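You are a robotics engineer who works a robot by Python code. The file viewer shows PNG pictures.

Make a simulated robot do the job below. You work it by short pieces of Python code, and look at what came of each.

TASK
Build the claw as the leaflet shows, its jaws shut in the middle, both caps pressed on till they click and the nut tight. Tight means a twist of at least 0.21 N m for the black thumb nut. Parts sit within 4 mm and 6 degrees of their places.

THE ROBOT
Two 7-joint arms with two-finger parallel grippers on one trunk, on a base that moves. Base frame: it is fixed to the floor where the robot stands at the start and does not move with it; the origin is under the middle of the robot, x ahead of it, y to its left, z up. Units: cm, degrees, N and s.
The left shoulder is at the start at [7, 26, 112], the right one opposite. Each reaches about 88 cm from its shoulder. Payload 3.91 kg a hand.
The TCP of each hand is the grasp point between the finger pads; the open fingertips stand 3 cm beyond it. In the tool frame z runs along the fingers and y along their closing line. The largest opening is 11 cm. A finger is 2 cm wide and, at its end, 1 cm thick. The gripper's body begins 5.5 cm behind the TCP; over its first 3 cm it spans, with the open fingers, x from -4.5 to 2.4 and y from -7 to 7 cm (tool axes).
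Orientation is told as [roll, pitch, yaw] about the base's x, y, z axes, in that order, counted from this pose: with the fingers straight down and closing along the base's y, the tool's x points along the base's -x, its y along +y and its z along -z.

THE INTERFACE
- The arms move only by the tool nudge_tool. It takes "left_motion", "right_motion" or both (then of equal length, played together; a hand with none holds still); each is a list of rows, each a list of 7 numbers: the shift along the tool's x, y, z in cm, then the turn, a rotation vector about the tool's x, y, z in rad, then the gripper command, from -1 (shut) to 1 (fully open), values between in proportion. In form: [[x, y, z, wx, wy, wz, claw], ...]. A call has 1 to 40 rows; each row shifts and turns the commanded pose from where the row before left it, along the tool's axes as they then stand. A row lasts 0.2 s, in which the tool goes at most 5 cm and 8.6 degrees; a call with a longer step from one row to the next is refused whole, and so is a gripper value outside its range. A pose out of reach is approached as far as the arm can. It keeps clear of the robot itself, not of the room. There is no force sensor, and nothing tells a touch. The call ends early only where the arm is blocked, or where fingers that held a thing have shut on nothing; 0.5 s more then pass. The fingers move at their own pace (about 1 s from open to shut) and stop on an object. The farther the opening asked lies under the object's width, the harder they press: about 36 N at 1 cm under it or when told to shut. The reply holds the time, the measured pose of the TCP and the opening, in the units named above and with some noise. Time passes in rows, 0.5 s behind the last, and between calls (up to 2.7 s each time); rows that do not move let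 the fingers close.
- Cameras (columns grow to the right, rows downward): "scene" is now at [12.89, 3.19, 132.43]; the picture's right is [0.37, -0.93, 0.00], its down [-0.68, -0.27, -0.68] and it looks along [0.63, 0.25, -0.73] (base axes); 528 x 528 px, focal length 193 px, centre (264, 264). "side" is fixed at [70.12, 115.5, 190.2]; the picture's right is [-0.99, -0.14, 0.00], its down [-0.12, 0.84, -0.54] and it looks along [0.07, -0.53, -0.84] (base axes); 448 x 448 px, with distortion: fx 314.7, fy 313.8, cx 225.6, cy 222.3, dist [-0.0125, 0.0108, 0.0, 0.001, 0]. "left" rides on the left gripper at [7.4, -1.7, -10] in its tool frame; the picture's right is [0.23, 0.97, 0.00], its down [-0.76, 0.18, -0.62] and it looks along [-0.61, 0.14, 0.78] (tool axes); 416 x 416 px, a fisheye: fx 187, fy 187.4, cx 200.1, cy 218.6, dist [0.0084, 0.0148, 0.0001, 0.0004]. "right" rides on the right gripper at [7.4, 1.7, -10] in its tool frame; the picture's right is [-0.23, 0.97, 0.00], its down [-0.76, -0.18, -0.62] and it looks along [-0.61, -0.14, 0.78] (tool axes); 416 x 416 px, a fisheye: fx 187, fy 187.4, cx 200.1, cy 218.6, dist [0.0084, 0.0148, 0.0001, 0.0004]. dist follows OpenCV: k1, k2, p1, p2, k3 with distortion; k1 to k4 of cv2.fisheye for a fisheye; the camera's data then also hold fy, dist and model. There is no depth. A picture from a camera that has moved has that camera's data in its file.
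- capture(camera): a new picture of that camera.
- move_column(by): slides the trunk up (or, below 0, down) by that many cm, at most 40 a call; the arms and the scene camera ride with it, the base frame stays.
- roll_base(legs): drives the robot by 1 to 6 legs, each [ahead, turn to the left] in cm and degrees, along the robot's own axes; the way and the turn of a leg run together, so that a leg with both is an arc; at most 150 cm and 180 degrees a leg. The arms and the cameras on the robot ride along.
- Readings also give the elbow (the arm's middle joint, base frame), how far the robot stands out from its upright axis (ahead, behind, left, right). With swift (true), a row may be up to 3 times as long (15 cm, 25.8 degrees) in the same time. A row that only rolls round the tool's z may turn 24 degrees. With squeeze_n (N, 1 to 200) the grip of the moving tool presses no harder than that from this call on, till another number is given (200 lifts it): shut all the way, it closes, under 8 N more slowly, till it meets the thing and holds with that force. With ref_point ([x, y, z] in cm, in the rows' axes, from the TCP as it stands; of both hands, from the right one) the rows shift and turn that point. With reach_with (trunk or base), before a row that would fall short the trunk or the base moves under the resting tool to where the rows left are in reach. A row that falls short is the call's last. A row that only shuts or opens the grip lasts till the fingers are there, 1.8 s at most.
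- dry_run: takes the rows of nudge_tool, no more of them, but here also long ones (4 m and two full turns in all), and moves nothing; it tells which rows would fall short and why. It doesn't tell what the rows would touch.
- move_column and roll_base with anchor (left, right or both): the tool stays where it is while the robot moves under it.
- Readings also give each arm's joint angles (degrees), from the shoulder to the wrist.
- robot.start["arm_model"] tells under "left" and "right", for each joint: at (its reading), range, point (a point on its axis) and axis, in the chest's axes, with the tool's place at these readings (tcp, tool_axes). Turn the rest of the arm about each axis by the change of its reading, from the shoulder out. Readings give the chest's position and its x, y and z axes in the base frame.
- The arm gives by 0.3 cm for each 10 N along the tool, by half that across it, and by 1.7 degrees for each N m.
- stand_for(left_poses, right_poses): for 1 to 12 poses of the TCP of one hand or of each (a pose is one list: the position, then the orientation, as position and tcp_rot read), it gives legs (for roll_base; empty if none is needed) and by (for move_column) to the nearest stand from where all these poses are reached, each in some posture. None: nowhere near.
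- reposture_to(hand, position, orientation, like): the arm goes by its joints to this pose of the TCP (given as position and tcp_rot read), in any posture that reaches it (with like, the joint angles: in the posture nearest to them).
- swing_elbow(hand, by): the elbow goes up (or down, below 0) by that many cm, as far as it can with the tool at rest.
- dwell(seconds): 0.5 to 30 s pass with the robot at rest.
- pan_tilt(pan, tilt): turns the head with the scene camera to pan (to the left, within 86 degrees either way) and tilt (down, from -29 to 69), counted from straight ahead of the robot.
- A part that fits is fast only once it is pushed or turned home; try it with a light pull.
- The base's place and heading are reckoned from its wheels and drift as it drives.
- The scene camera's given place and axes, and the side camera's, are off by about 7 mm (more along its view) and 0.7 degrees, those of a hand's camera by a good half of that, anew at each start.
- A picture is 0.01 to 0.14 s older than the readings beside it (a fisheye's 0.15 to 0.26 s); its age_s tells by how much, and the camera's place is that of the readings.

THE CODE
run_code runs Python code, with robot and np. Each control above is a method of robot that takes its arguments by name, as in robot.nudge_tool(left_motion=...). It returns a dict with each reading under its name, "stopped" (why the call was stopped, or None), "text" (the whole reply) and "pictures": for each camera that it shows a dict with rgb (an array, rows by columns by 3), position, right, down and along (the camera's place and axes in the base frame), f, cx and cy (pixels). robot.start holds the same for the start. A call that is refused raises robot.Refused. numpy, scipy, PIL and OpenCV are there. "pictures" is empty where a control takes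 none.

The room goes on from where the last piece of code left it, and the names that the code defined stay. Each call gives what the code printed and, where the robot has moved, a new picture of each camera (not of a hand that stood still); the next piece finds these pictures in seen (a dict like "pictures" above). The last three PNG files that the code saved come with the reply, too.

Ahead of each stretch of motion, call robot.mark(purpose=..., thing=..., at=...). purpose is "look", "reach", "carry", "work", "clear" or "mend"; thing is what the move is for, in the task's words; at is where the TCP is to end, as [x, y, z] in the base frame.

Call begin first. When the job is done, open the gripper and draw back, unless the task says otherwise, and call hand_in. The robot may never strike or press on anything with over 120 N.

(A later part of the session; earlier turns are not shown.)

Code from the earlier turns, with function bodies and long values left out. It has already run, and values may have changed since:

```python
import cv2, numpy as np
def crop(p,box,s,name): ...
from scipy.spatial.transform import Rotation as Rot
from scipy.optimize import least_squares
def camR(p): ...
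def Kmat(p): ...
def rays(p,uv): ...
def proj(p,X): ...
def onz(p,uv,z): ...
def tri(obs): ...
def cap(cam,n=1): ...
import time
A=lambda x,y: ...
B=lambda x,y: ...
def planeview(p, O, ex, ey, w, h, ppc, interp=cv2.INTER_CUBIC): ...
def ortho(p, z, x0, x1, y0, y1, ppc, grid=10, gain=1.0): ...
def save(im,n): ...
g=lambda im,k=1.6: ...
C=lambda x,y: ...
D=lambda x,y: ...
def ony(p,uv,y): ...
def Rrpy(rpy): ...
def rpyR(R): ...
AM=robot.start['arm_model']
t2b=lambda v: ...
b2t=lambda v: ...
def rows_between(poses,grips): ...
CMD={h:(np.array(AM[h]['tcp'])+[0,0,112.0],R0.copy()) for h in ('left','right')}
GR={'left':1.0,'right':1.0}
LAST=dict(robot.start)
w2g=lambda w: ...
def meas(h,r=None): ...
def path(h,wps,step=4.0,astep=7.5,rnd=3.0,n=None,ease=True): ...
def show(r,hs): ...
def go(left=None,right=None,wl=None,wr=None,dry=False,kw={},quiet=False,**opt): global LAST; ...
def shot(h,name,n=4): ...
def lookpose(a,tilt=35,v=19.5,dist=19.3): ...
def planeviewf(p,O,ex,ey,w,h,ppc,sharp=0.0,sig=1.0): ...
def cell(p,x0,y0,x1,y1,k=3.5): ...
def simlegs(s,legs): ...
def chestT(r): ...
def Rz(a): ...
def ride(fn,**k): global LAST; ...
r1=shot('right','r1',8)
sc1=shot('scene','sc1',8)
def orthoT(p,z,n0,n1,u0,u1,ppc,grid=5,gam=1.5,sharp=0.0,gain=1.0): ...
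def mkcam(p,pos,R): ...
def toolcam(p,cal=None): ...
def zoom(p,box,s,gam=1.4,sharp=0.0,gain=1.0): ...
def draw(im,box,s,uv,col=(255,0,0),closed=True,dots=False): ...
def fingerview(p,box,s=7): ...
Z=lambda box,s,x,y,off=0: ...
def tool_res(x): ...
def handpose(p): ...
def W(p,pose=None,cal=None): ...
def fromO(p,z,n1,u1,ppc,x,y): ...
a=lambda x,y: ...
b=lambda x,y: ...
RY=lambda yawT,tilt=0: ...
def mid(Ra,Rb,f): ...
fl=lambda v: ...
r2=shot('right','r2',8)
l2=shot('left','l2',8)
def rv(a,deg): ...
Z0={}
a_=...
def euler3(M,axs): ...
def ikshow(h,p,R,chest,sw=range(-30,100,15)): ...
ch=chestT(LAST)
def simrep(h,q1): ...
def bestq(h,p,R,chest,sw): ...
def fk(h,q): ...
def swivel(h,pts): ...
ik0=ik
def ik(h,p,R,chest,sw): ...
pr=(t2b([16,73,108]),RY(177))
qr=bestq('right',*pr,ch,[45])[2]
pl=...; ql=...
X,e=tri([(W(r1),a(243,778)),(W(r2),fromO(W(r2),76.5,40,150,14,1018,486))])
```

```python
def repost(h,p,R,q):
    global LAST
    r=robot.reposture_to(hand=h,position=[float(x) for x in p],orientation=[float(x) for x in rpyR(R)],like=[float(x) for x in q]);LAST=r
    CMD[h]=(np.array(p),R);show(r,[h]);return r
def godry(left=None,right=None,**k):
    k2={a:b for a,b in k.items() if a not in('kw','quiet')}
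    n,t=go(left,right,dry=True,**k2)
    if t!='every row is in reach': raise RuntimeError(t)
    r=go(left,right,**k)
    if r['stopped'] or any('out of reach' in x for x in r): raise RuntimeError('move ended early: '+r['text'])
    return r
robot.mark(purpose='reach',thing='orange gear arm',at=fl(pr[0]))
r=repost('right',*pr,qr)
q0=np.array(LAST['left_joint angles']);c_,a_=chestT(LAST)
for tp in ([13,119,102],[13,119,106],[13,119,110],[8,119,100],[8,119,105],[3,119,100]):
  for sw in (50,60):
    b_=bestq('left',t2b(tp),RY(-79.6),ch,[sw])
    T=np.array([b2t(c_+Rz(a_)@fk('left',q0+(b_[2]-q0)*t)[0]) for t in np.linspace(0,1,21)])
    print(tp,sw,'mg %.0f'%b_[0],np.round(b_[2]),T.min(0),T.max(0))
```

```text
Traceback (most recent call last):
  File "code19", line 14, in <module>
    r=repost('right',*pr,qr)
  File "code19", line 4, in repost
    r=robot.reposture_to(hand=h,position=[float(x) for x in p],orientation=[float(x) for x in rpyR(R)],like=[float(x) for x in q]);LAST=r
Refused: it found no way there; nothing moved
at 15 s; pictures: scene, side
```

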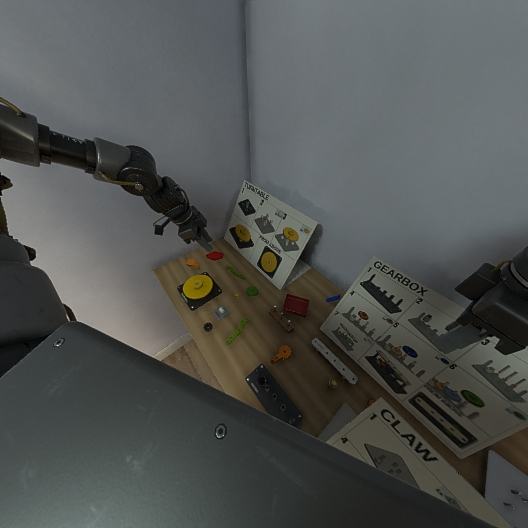

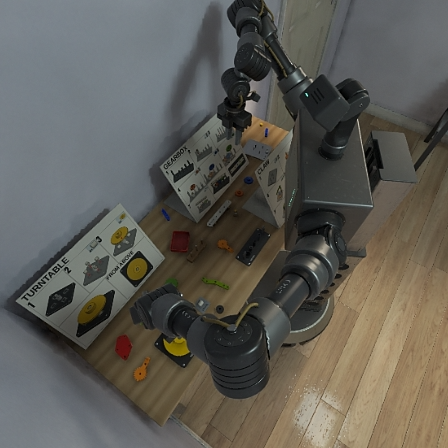

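```python
def devi(h,q1):
    q0=np.array(LAST[h+'_joint angles']);c_,a_=chestT(LAST)
    F=[fk(h,q0+(q1-q0)*t) for t in np.linspace(0,1,25)]
    T=np.array([b2t(c_+Rz(a_)@f[0]) for f in F]);E=np.array([b2t(c_+Rz(a_)@f[2][3]) for f in F])
    d=T[-1]-T[0];t=np.clip((T-T[0])@d/(d@d+1e-9),0,1)
    return 'dev %.1f'%np.linalg.norm(T-T[0]-t[:,None]*d,axis=1).max(),np.round(T.min(0)),np.round(T.max(0)),'elb n %.0f z %.0f'%(E[:,0].max(),E[:,2].min())
for tp,yw in (([16,73,108],177),([22,62,112],177),([25,60,114],177),([30,55,114],177),([35,55,112],150),([18,68,112],177)):
  for sw in (30,45,58):
    b_=bestq('right',t2b(tp),RY(yw),ch,[sw]);print(tp,sw,'mg %.0f'%b_[0],np.round(b_[2]),*devi('right',b_[2]))
for tp in ([13,119,102],[13,119,106],[13,119,110],[8,119,100],[8,119,105],[3,119,100]):
  for sw in (50,60):
    b_=bestq('left',t2b(tp),RY(-79.6),ch,[sw]);print(tp,sw,'mg %.0f'%b_[0],np.round(b_[2]),*devi('left',b_[2]))
```

```text
[16, 73, 108] 30 mg 13 [ 139.  -10. -109.  118.  -42.   30.   76.] dev 17.6 [ 12.  39. 108.] [ 40.  73. 122.] elb n 48 z 111
[16, 73, 108] 45 mg 15 [128.  -8. -96. 117. -61.  28.  73.] dev 18.9 [ 14.  38. 108.] [ 41.  73. 119.] elb n 48 z 110
[16, 73, 108] 58 mg 7 [118.  -8. -86. 116. -77.  25.  71.] dev 20.4 [ 16.  36. 108.] [ 42.  73. 119.] elb n 47 z 108
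[22, 62, 112] 30 mg 10 [ 149.    8. -116.  134.  -37.   32.   71.] dev 16.5 [ 17.  39. 112.] [ 38.  64. 120.] elb n 47 z 116
[22, 62, 112] 45 mg 10 [ 137.   12. -100.  134.  -56.   32.   71.] dev 17.7 [ 20.  38. 112.] [ 38.  63. 119.] elb n 47 z 115
[22, 62, 112] 58 mg 9 [126.  12. -86. 135. -71.  32.  72.] dev 18.8 [ 21.  36. 112.] [ 38.  62. 119.] elb n 47 z 114
[25, 60, 114] 30 mg 10 [ 153.   13. -121.  134.  -37.   35.   64.] dev 16.8 [ 20.  38. 114.] [ 37.  62. 120.] elb n 46 z 117
[25, 60, 114] 45 mg 10 [ 141.   17. -104.  134.  -56.   36.   64.] dev 18.0 [ 23.  37. 114.] [ 38.  61. 119.] elb n 46 z 116
[25, 60, 114] 58 mg 10 [130.  19. -89. 134. -71.  36.  64.] dev 19.1 [ 24.  36. 114.] [ 38.  60. 119.] elb n 47 z 115
[30, 55, 114] 30 mg 8 [ 157.   19. -133.  136.  -37.   35.   52.] dev 17.1 [ 23.  38. 113.] [ 37.  59. 119.] elb n 45 z 118
[30, 55, 114] 45 mg 8 [ 146.   26. -115.  136.  -55.   36.   53.] dev 18.6 [ 27.  36. 113.] [ 38.  57. 119.] elb n 45 z 118
[30, 55, 114] 58 mg 8 [134.  29. -98. 136. -70.  36.  53.] dev 19.7 [ 28.  35. 113.] [ 38.  56. 119.] elb n 45 z 118
[35, 55, 112] 30 mg 8 [ 153.   20. -139.  130.  -39.   33.   69.] dev 17.8 [ 27.  37. 110.] [ 38.  60. 118.] elb n 45 z 117
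[35, 55, 112] 45 mg 14 [ 142.   28. -121.  130.  -57.   32.   69.] dev 19.5 [ 29.  36. 111.] [ 39.  58. 119.] elb n 45 z 118
[35, 55, 112] 58 mg 11 [ 131.   32. -104.  130.  -73.   32.   68.] dev 20.9 [ 29.  34. 111.] [ 39.  56. 119.] elb n 45 z 117
[18, 68, 112] 30 mg 18 [ 145.   -1. -108.  126.  -40.   34.   76.] dev 17.0 [ 14.  39. 112.] [ 39.  68. 123.] elb n 47 z 114
[18, 68, 112] 45 mg 19 [133.   1. -94. 125. -59.  33.  74.] dev 18.2 [ 16.  38. 112.] [ 39.  68. 120.] elb n 47 z 113
[18, 68, 112] 58 mg 9 [123.   1. -83. 125. -75.  31.  73.] dev 19.4 [ 18.  36. 112.] [ 40.  68. 119.] elb n 48 z 111
[13, 119, 102] 50 mg 11 [ 126.   49. -136.   92.  -72.   22.   18.] dev 18.5 [ -3. 112.  87.] [ 16. 124. 102.] elb n -10 z 116
[13, 119, 102] 60 mg 1 [ 118.   53. -119.   90.  -83.   16.   14.] dev 19.0 [ -3. 112.  88.] [ 16. 125. 102.] elb n -10 z 116
[13, 119, 106] 50 mg 8 [ 131.   48. -137.   91.  -76.   26.   16.] dev 19.9 [ -2. 112.  88.] [ 16. 124. 106.] elb n -10 z 116
[13, 119, 106] 60 mg -3 [ 123.   52. -121.   88.  -87.   20.   13.] dev 20.5 [ -3. 112.  90.] [ 16. 125. 106.] elb n -10 z 116
[13, 119, 110] 50 mg 4 [ 134.   46. -137.   88.  -80.   29.   13.] dev 20.6 [ -2. 112.  89.] [ 16. 124. 110.] elb n -10 z 116
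[13, 119, 110] 60 mg -7 [ 127.   50. -121.   85.  -91.   23.   10.] dev 21.5 [ -3. 112.  91.] [ 16. 125. 110.] elb n -10 z 116
[8, 119, 100] 50 mg 3 [ 132.   55. -144.  101.  -68.   19.   19.] dev 14.1 [ -3. 112.  87.] [ 16. 123. 101.] elb n -14 z 117
[8, 119, 100] 60 mg 4 [ 123.   60. -127.   99.  -80.   14.   16.] dev 14.0 [ -4. 112.  89.] [ 16. 124. 101.] elb n -14 z 117
[8, 119, 105] 50 mg 1 [ 139.   53. -146.  100.  -72.   24.   17.] dev 16.2 [ -3. 111.  89.] [ 16. 123. 105.] elb n -14 z 117
[8, 119, 105] 60 mg 1 [ 131.   58. -130.   98.  -83.   20.   15.] dev 16.0 [ -4. 112.  91.] [ 16. 124. 105.] elb n -14 z 118
[3, 119, 100] 50 mg -8 [ 142.   60. -155.  107.  -67.   18.   17.] dev 12.7 [ -4. 111.  88.] [ 16. 123. 101.] elb n -14 z 118
[3, 119, 100] 60 mg 6 [ 133.   65. -138.  106.  -78.   14.   15.] dev 10.9 [ -5. 112.  90.] [ 16. 124. 102.] elb n -14 z 119
at 15 s; pictures: none, as the robot has not moved
```

```python
for tp in ([18,68,112],[22,62,112],[25,60,114]):
    pr=(t2b(tp),RY(177));qr=bestq('right',*pr,ch,[32])[2]
    robot.mark(purpose='reach',thing='orange gear arm',at=fl(pr[0]))
    try:
        r=repost('right',*pr,qr);print('ok',tp);break
    except robot.Refused as e: print(tp,e)
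```

```text
[18, 68, 112] it found no way there; nothing moved
[22, 62, 112] it found no way there; nothing moved
[25, 60, 114] it found no way there; nothing moved
at 15 s; pictures: scene, side
```

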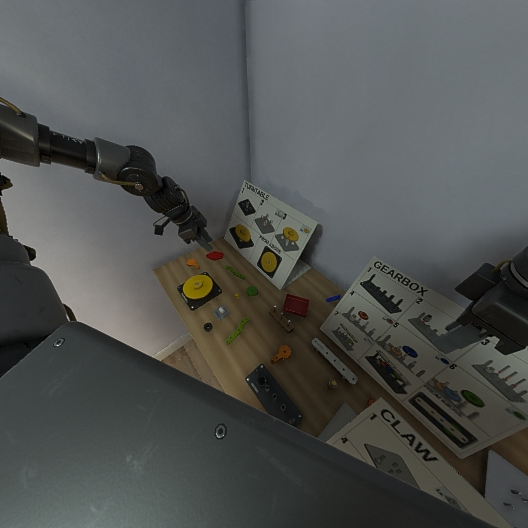

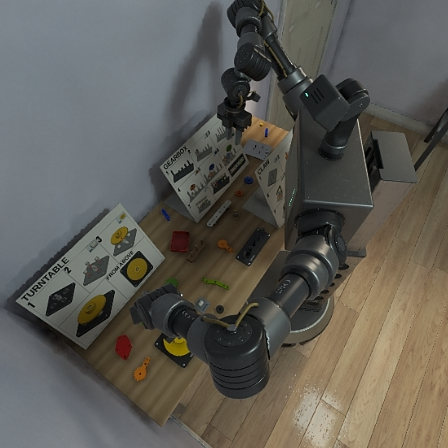

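```python
P6=lambda p,R:[float(x) for x in np.r_[p,rpyR(R)]]
print(robot.stand_for(right_poses=[P6(t2b([15.2,73,80]),RY(177))],left_poses=[P6(t2b([13,124,80]),RY(-80))])['text'])
print(robot.stand_for(right_poses=[P6(t2b([37,16,80]),RY(-15))],left_poses=[P6(t2b([37,22,80]),RY(35))])['text'])
# through the shoulder's straight-out posture by rows
for via in ([37,17,110],[37,17,100],[37,17,90],[37,10,100],[37,5,110],[42,25,110]):
    w=[(t2b([37,via[1],112]),RY(60)),(t2b(via),RY(60)),(t2b([37,via[1],110]),RY(60)),(t2b([30,60,110]),RY(120)),(t2b([16,73,105]),RY(177)),(t2b([15.2,73,88]),RY(177))]
    ps=[CMD['right']]+w
    print(via,robot.dry_run(right_motion=rows_between(ps,[GR['right']]*len(w)))['text'])
```

```text
legs: []
by: -10.0
legs: [[0.0, -90.0], [7.5, 0.0], [0.0, 30.0]]
by: 0.0
[37, 17, 110] right hand would fall short: row 1, 2, 3, 4, 5, 6 (row 1: joint 2, 4 at its end (1 is at the shoulder); short by 32.7 cm and 21.0 degrees; another posture of the arm reaches the last pose; with reach_with the robot looks for a place from which the rows are in reach)
[37, 17, 100] right hand would fall short: row 1, 2, 3, 4, 5, 6 (row 1: joint 2, 4 at its end (1 is at the shoulder); short by 32.7 cm and 21.0 degrees; another posture of the arm reaches the last pose; with reach_with the robot looks for a place from which the rows are in reach)
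[37, 17, 90] right hand would fall short: row 1, 2, 3, 4, 5, 6 (row 1: joint 2, 4 at its end (1 is at the shoulder); short by 32.7 cm and 21.0 degrees; another posture of the arm reaches the last pose; with reach_with the robot looks for a place from which the rows are in reach)
[37, 10, 100] right hand would fall short: row 1, 2, 3, 4, 5, 6 (row 1: joint 2, 4 at its end (1 is at the shoulder); short by 39.7 cm and 23.0 degrees; another posture of the arm reaches the last pose; with reach_with the robot looks for a place from which the rows are in reach)
[37, 5, 110] right hand would fall short: row 1, 2, 3, 4, 5, 6 (row 1: joint 2, 4 at its end (1 is at the shoulder); short by 44.7 cm and 23.0 degrees; another posture of the arm reaches the last pose; with reach_with the robot looks for a place from which the rows are in reach)
[42, 25, 110] right hand would fall short: row 1, 2, 3, 4, 5, 6 (row 1: joint 2, 4 at its end (1 is at the shoulder); short by 24.5 cm and 20.0 degrees; another posture of the arm reaches the last pose; with reach_with the robot looks for a place from which the rows are in reach)
at 15 s; pictures: scene, side
```

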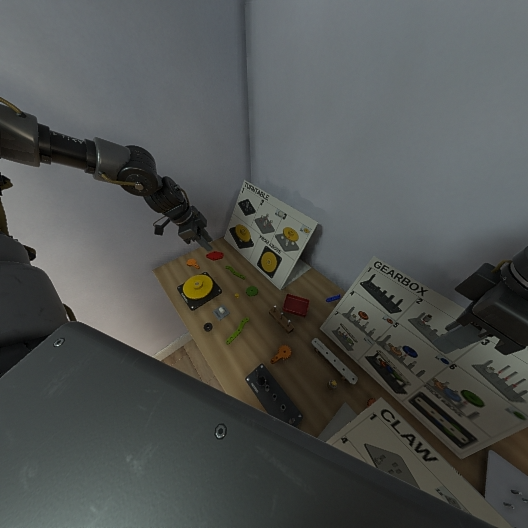

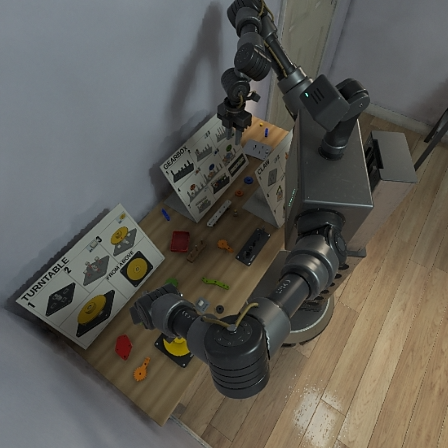

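```python
done=False
for tp,yw in (([33,52,115],130),([38,46,115],130),([41,40,116],110)):
    pr=(t2b(tp),RY(yw));b_=bestq('right',*pr,ch,[42]);qr=b_[2];print(tp,'mg %.0f'%b_[0],np.round(qr),*devi('right',qr))
    robot.mark(purpose='reach',thing='orange gear arm',at=fl(pr[0]))
    try:
        r=repost('right',*pr,qr);print('ok',tp);done=True;break
    except robot.Refused as e: print(tp,e)
```

```text
[33, 52, 115] mg 9 [ 153.   29. -127.  135.  -52.   37.   90.] dev 16.9 [ 28.  36. 113.] [ 38.  56. 119.] elb n 44 z 119
[33, 52, 115] it found no way there; nothing moved
[38, 46, 115] mg 5 [ 160.   35. -142.  132.  -53.   37.   74.] dev 11.6 [ 29.  35. 111.] [ 38.  52. 119.] elb n 42 z 120
[38, 46, 115] it found no way there; nothing moved
[41, 40, 116] mg -9 [ 168.   37. -156.  129.  -54.   39.   80.] dev 7.3 [ 29.  33. 110.] [ 41.  52. 119.] elb n 41 z 120
[41, 40, 116] it found no way there; nothing moved
at 15 s; pictures: scene, side
```

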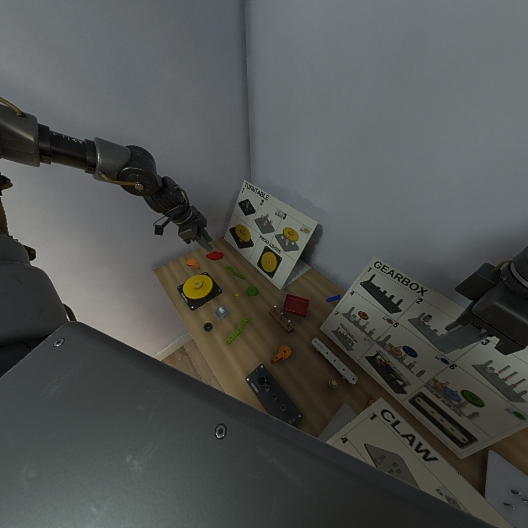

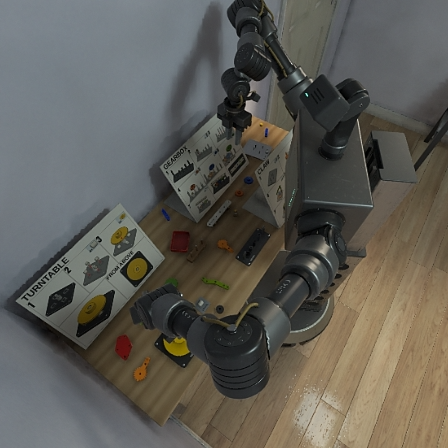

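```python
ok=None
for tp in ([37,50,112],[38,54,112],[40,52,111],[42,54,111]):
    w=[(t2b(tp),RY(100))];n,t=go(right=w,dry=True);print(tp,n,t)
    if t=='every row is in reach': ok=w;break
if ok:
    robot.mark(purpose='mend',thing='right arm off its joint limit',at=fl(ok[-1][0]))
    godry(right=ok)
    r3=shot('right','r3',4)
    for tp in ([18,68,112],[25,60,114]):
        pr=(t2b(tp),RY(177));qr=bestq('right',*pr,ch,[38])[2];print(devi('right',qr))
        robot.mark(purpose='reach',thing='orange gear arm',at=fl(pr[0]))
        try:
            r=repost('right',*pr,qr);print('ok',tp);break
        except robot.Refused as e: print(tp,e)
```

```text
[37, 50, 112] 4 every row is in reach
  * right joints allow a turn about the tool's z of [60.0, -280.0]
right pos [ 83.86  26.57 111.77] rot [0.1, 0.5, 73.2] err [-0.16  0.03 -0.23] [-0.45  0.24 -0.1 ] w 2.95 q [-42.0, 141.7, 66.1, 132.9, -70.6, 32.3, 111.8] elbowT [ 39.35  25.6  142.43]
t 16.2 chest [43.76, 49.61, 119.92] base [43.85, 49.62, 2.9]
('dev 14.5', array([ 16.,  37., 112.]), array([ 43.,  69., 119.]), 'elb n 47 z 113')
[18, 68, 112] it found no way there; nothing moved
('dev 14.6', array([ 22.,  36., 112.]), array([ 42.,  62., 117.]), 'elb n 46 z 116')
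[25, 60, 114] it found no way there; nothing moved
at 16 s; pictures: scene, right, side
```

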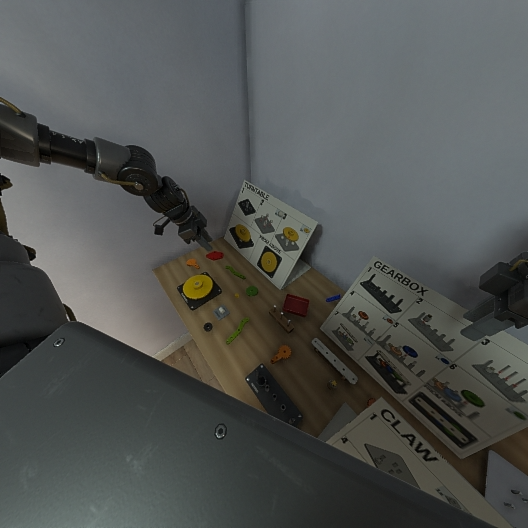

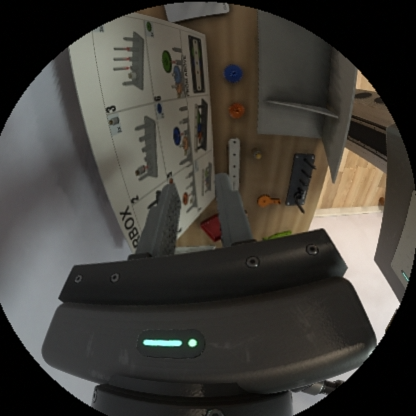

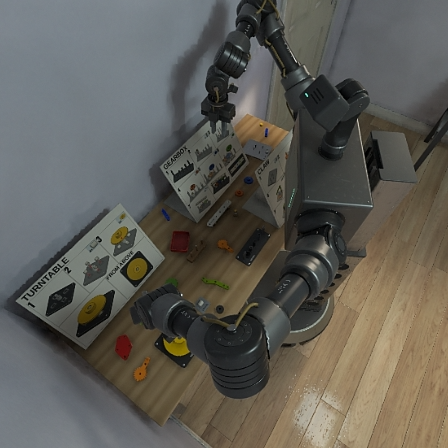

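```python
def repost(h,p,R,q=None):
    global LAST
    k={} if q is None else dict(like=[float(x) for x in q])
    r=robot.reposture_to(hand=h,position=[float(x) for x in p],orientation=[float(x) for x in rpyR(R)],**k);LAST=r
    CMD[h]=(np.array(p),R);show(r,[h]);return r
for tp,yw in (([18,70,112],177),([16,73,100],177),([25,72,110],130),([35,65,112],100),([35,75,110],100)):
    pr=(t2b(tp),RY(yw))
    robot.mark(purpose='reach',thing='orange gear arm',at=fl(pr[0]))
    t=time.time()
    try:
        r=repost('right',*pr);print('ok',tp);break
    except robot.Refused as e: print(tp,e,time.time()-t)
```

```text
[18, 70, 112] it found no way there; nothing moved 2.6771373748779297
[16, 73, 100] it found no way there; nothing moved 1.8150429725646973
[25, 72, 110] it found no way there; nothing moved 2.3601491451263428
[35, 65, 112] it found no way there; nothing moved 0.7698938846588135
[35, 75, 110] it found no way there; nothing moved 1.5488240718841553
at 16 s; pictures: scene, side
```

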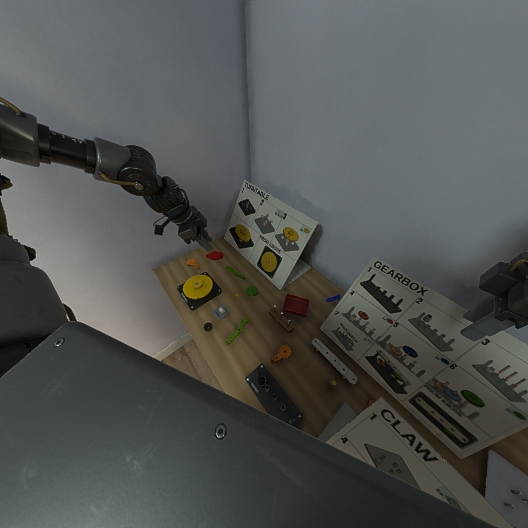

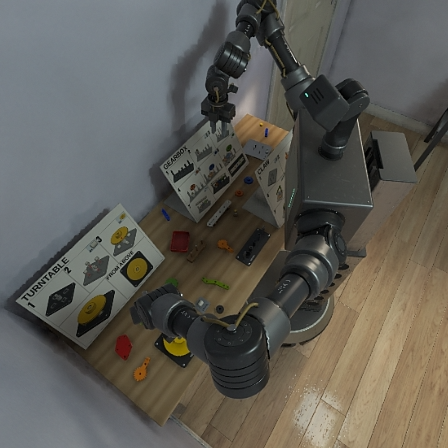

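```python
def dr(h,w):
    return robot.dry_run(**{h+'_motion':rows_between([CMD[h]]+w,[GR[h]]*len(w))})['text']
for via in ([39,17,100],[37,17,90],[33,17,81],[38,8,81],[42,3,81],[38,-10,85],[35,-15,70]):
    w=[(t2b([41,40,110]),RY(70)),(t2b([40,19,108]),RY(40)),(t2b([40,via[1],102]),RY(30)),(t2b(via),RY(30)),(t2b([40,via[1],102]),RY(30)),(t2b([40,19,108]),RY(40)),(t2b([41,45,110]),RY(70)),(t2b([30,62,110]),RY(120)),(t2b([16,73,105]),RY(177)),(t2b([15.2,73,88]),RY(177))]
    print(via,dr('right',w))
```

```text
[39, 17, 100] right hand would fall short: row 8, 9, 10 (row 8: joint 2, 5 at its end (1 is at the shoulder); short by 8.7 cm and 22.0 degrees; another posture of the arm reaches the last pose; with reach_with the robot looks for a place from which the rows are in reach)
[37, 17, 90] right hand would fall short: row 8, 9, 10 (row 8: joint 2, 5 at its end (1 is at the shoulder); short by 8.7 cm and 22.0 degrees; another posture of the arm reaches the last pose; with reach_with the robot looks for a place from which the rows are in reach)
[33, 17, 81] right hand would fall short: row 8, 9, 10 (row 8: joint 2, 5 at its end (1 is at the shoulder); short by 8.7 cm and 22.0 degrees; another posture of the arm reaches the last pose; with reach_with the robot looks for a place from which the rows are in reach)
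[38, 8, 81] right hand would fall short: row 8, 9, 10 (row 8: joint 2, 5 at its end (1 is at the shoulder); short by 8.7 cm and 22.0 degrees; another posture of the arm reaches the last pose; with reach_with the robot looks for a place from which the rows are in reach)
[42, 3, 81] right hand would fall short: row 8, 9, 10 (row 8: joint 2, 5 at its end (1 is at the shoulder); short by 8.7 cm and 22.0 degrees; another posture of the arm reaches the last pose; with reach_with the robot looks for a place from which the rows are in reach)
[38, -10, 85] right hand would fall short: row 8, 9, 10 (row 8: joint 2, 5 at its end (1 is at the shoulder); short by 8.8 cm and 22.0 degrees; another posture of the arm reaches the last pose; with reach_with the robot looks for a place from which the rows are in reach)
[35, -15, 70] right hand would fall short: row 8, 9, 10 (row 8: joint 2 at its end (1 is at the shoulder); short by 8.8 cm and 22.0 degrees; another posture of the arm reaches the last pose; with reach_with the robot looks for a place from which the rows are in reach)
at 16 s; pictures: scene, side
```

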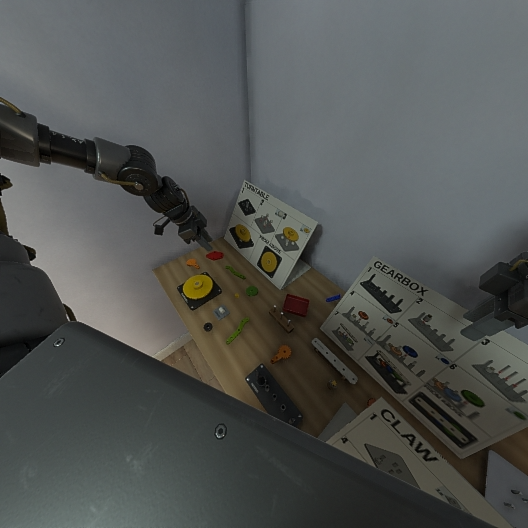

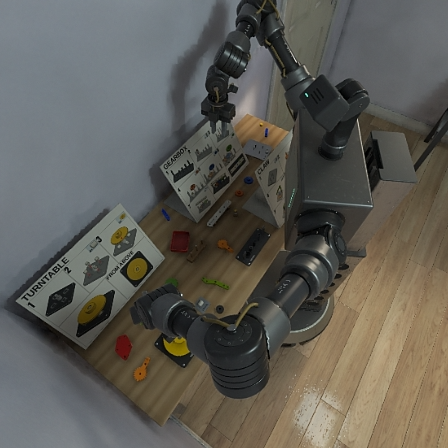

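```python
cands=[]
for tp in ([13,119,96],[10,119,92],[8,119,94],[5,119,94],[3,119,93],[3,119,100]):
  for sw in (55,62,68):
    b_=bestq('left',t2b(tp),RY(-79.6),ch,[sw]);print(tp,sw,'mg %.0f'%b_[0],np.round(b_[2]),*devi('left',b_[2]))
for tp,sw in (([13,119,100],55),([8,118,102],57),([3,117,103],60)):
    pl=(t2b(tp),RY(-79.6));ql=bestq('left',*pl,ch,[sw])[2]
    robot.mark(purpose='reach',thing='orange gear arm',at=fl(pl[0]))
    t=time.time()
    try:
        r=repost('left',*pl,ql);print('ok',tp);break
    except robot.Refused as e: print(tp,e,time.time()-t)
```

```text
[13, 119, 96] 55 mg 10 [ 113.   53. -125.   91.  -74.   13.   17.] dev 17.5 [ -4. 112.  85.] [ 16. 125. 100.] elb n -10 z 115
[13, 119, 96] 62 mg 3 [ 106.   55. -112.   90.  -81.    9.   14.] dev 18.1 [ -4. 112.  86.] [ 16. 126. 101.] elb n -10 z 115
[13, 119, 96] 68 mg -3 [ 100.   56. -102.   88.  -87.    6.   13.] dev 18.5 [ -4. 112.  87.] [ 16. 126. 101.] elb n -10 z 115
[10, 119, 92] 55 mg 14 [ 110.   58. -126.   95.  -70.    9.   16.] dev 15.2 [ -4. 112.  84.] [ 16. 125. 100.] elb n -12 z 116
[10, 119, 92] 62 mg 6 [ 102.   60. -112.   94.  -78.    5.   14.] dev 15.8 [ -5. 112.  85.] [ 16. 125. 100.] elb n -13 z 116
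[10, 119, 92] 68 mg 0 [  95.   61. -100.   92.  -84.    2.   13.] dev 16.3 [ -5. 112.  86.] [ 16. 126. 101.] elb n -13 z 115
[8, 119, 94] 55 mg 13 [ 117.   60. -131.   99.  -71.   10.   17.] dev 13.1 [ -5. 112.  85.] [ 16. 124. 100.] elb n -14 z 117
[8, 119, 94] 62 mg 6 [ 108.   62. -117.   98.  -78.    7.   15.] dev 13.8 [ -5. 112.  87.] [ 16. 125. 101.] elb n -14 z 117
[8, 119, 94] 68 mg -1 [ 100.   64. -104.   96.  -85.    4.   13.] dev 14.3 [ -5. 112.  88.] [ 16. 125. 101.] elb n -14 z 116
[5, 119, 94] 55 mg 11 [ 121.   63. -136.  103.  -70.    9.   16.] dev 10.7 [ -5. 112.  86.] [ 16. 124. 101.] elb n -14 z 118
[5, 119, 94] 62 mg 6 [ 113.   66. -121.  102.  -78.    7.   14.] dev 11.5 [ -6. 112.  87.] [ 16. 125. 101.] elb n -14 z 118
[5, 119, 94] 68 mg -0 [ 103.   68. -107.  101.  -84.    4.   13.] dev 12.0 [ -6. 112.  88.] [ 16. 125. 101.] elb n -14 z 118
[3, 119, 93] 55 mg 8 [ 123.   66. -139.  105.  -69.    8.   15.] dev 9.6 [ -6. 112.  86.] [ 16. 124. 101.] elb n -14 z 118
[3, 119, 93] 62 mg 7 [ 113.   69. -123.  104.  -77.    5.   14.] dev 10.5 [ -6. 112.  87.] [ 16. 125. 101.] elb n -14 z 118
[3, 119, 93] 68 mg 1 [ 102.   71. -108.  103.  -83.    3.   12.] dev 11.0 [ -7. 112.  88.] [ 16. 125. 101.] elb n -14 z 118
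[3, 119, 100] 55 mg -0 [ 138.   63. -147.  106.  -73.   16.   16.] dev 11.8 [ -5. 112.  89.] [ 16. 123. 101.] elb n -14 z 118
[3, 119, 100] 62 mg 4 [ 131.   66. -134.  105.  -80.   13.   15.] dev 10.5 [ -5. 112.  90.] [ 16. 124. 102.] elb n -14 z 119
[3, 119, 100] 68 mg -3 [ 122.   69. -121.  104.  -87.   11.   14.] dev 10.4 [ -6. 112.  91.] [ 16. 124. 102.] elb n -14 z 119
left pos [ 93.6   98.93 100.05] rot [0.2, -0.2, -106.5] err [ 0.02 -0.04  0.05] [-0.25 -0.14 -0.2 ] w 2.98 q [119.1, 52.1, -126.7, 91.4, -76.4, 17.1, 16.2] elbowT [-10.34 114.72 130.64]
t 22.1 chest [43.75, 49.59, 119.95] base [43.85, 49.61, 2.9]
ok [13, 119, 100]
at 22 s; pictures: scene, left, side
```

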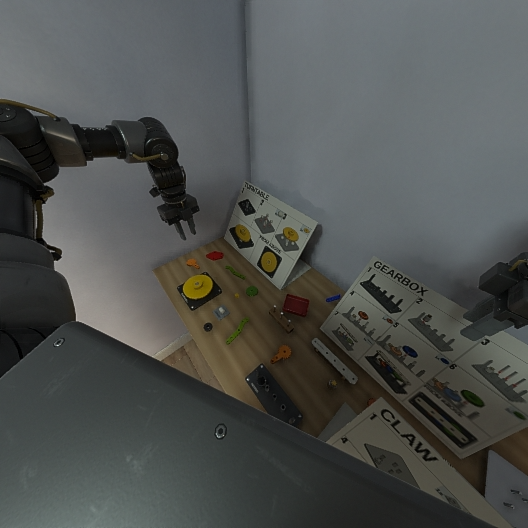

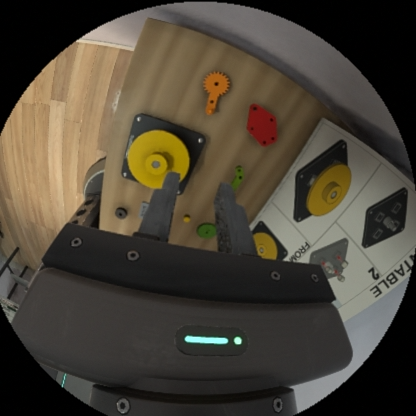

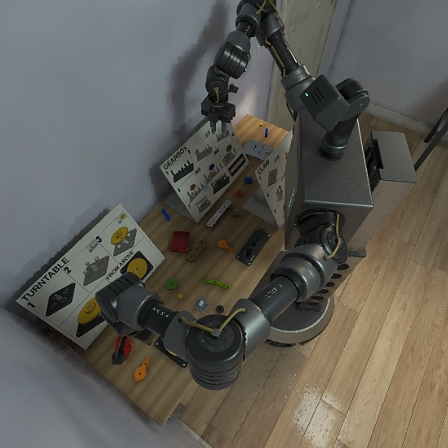

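```python
l3=shot('left','l3',8)
gc=onz(W(l3),(216,83),76.9)[0];print(b2t(gc))
w=[(t2b([13.0,123.5,85]),RY(-78.5))]
robot.mark(purpose='reach',thing='orange gear arm',at=fl(w[-1][0]))
save(orthoT(W(l3),0,-45,5,115,155,12,5),'b.png')
save(orthoT(W(l3),76.5,-5,35,105,145,20,5),'c.png')
print(go(w,dry=True))
```

```text
[ 12.05 128.09  76.9 ]
(5, 'every row is in reach')
at 22 s; pictures: scene, side, b.png, c.png
```

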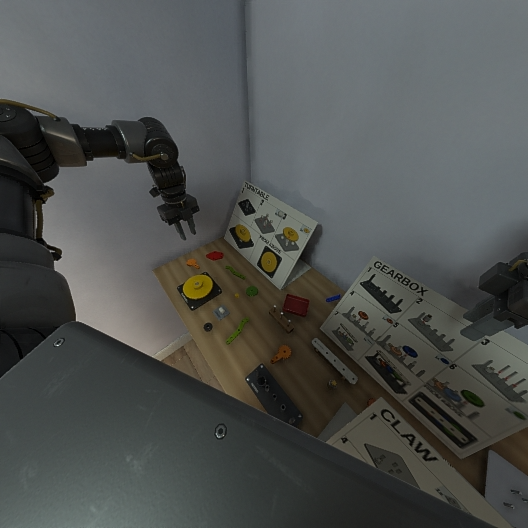

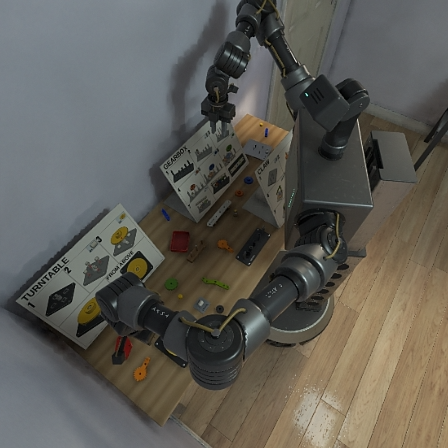

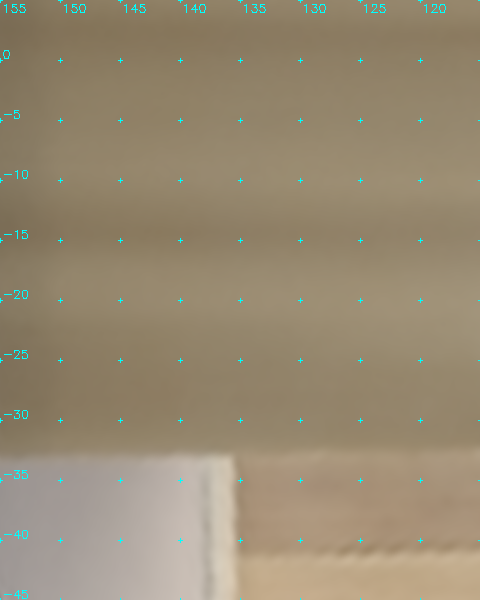

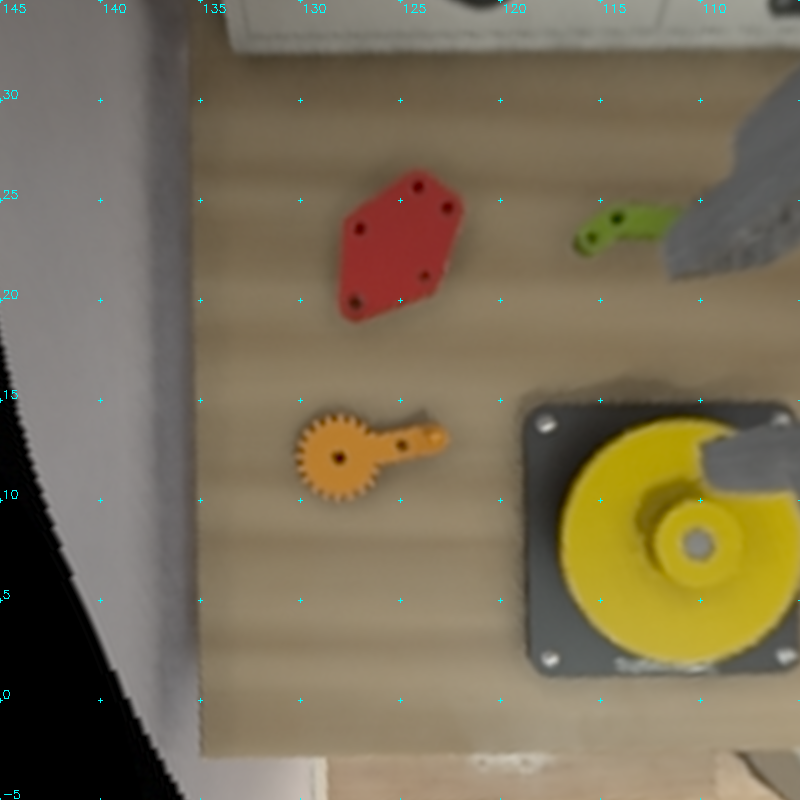

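```python
w=[(t2b([12.8,124.5,83.5]),RY(-78.5))]
robot.mark(purpose='reach',thing='orange gear arm',at=fl(w[-1][0]))
godry(w)
l4=shot('left','l4',12)
save(orthoT(W(l4),76.9,8,17,121,132,100,1,sharp=.5),'a.png')
save(zoom(l4,(150,50,330,230),6,sharp=.5),'b.png')
```

```text
* left joints allow a turn about the tool's z of [180.0, -180.0]
left pos [ 95.87 103.89  83.44] rot [-0.1, 0.0, -105.2] err [-0.01 -0.08 -0.06] [0.03 0.1  0.  ] w 2.98 q [93.5, 50.1, -122.4, 70.9, -62.4, 11.6, 4.9] elbowT [ -6.83 115.28 120.14]
t 23.8 chest [43.77, 49.53, 119.97] base [43.85, 49.61, 2.9]
at 24 s; pictures: scene, left, side, a.png, b.png
```

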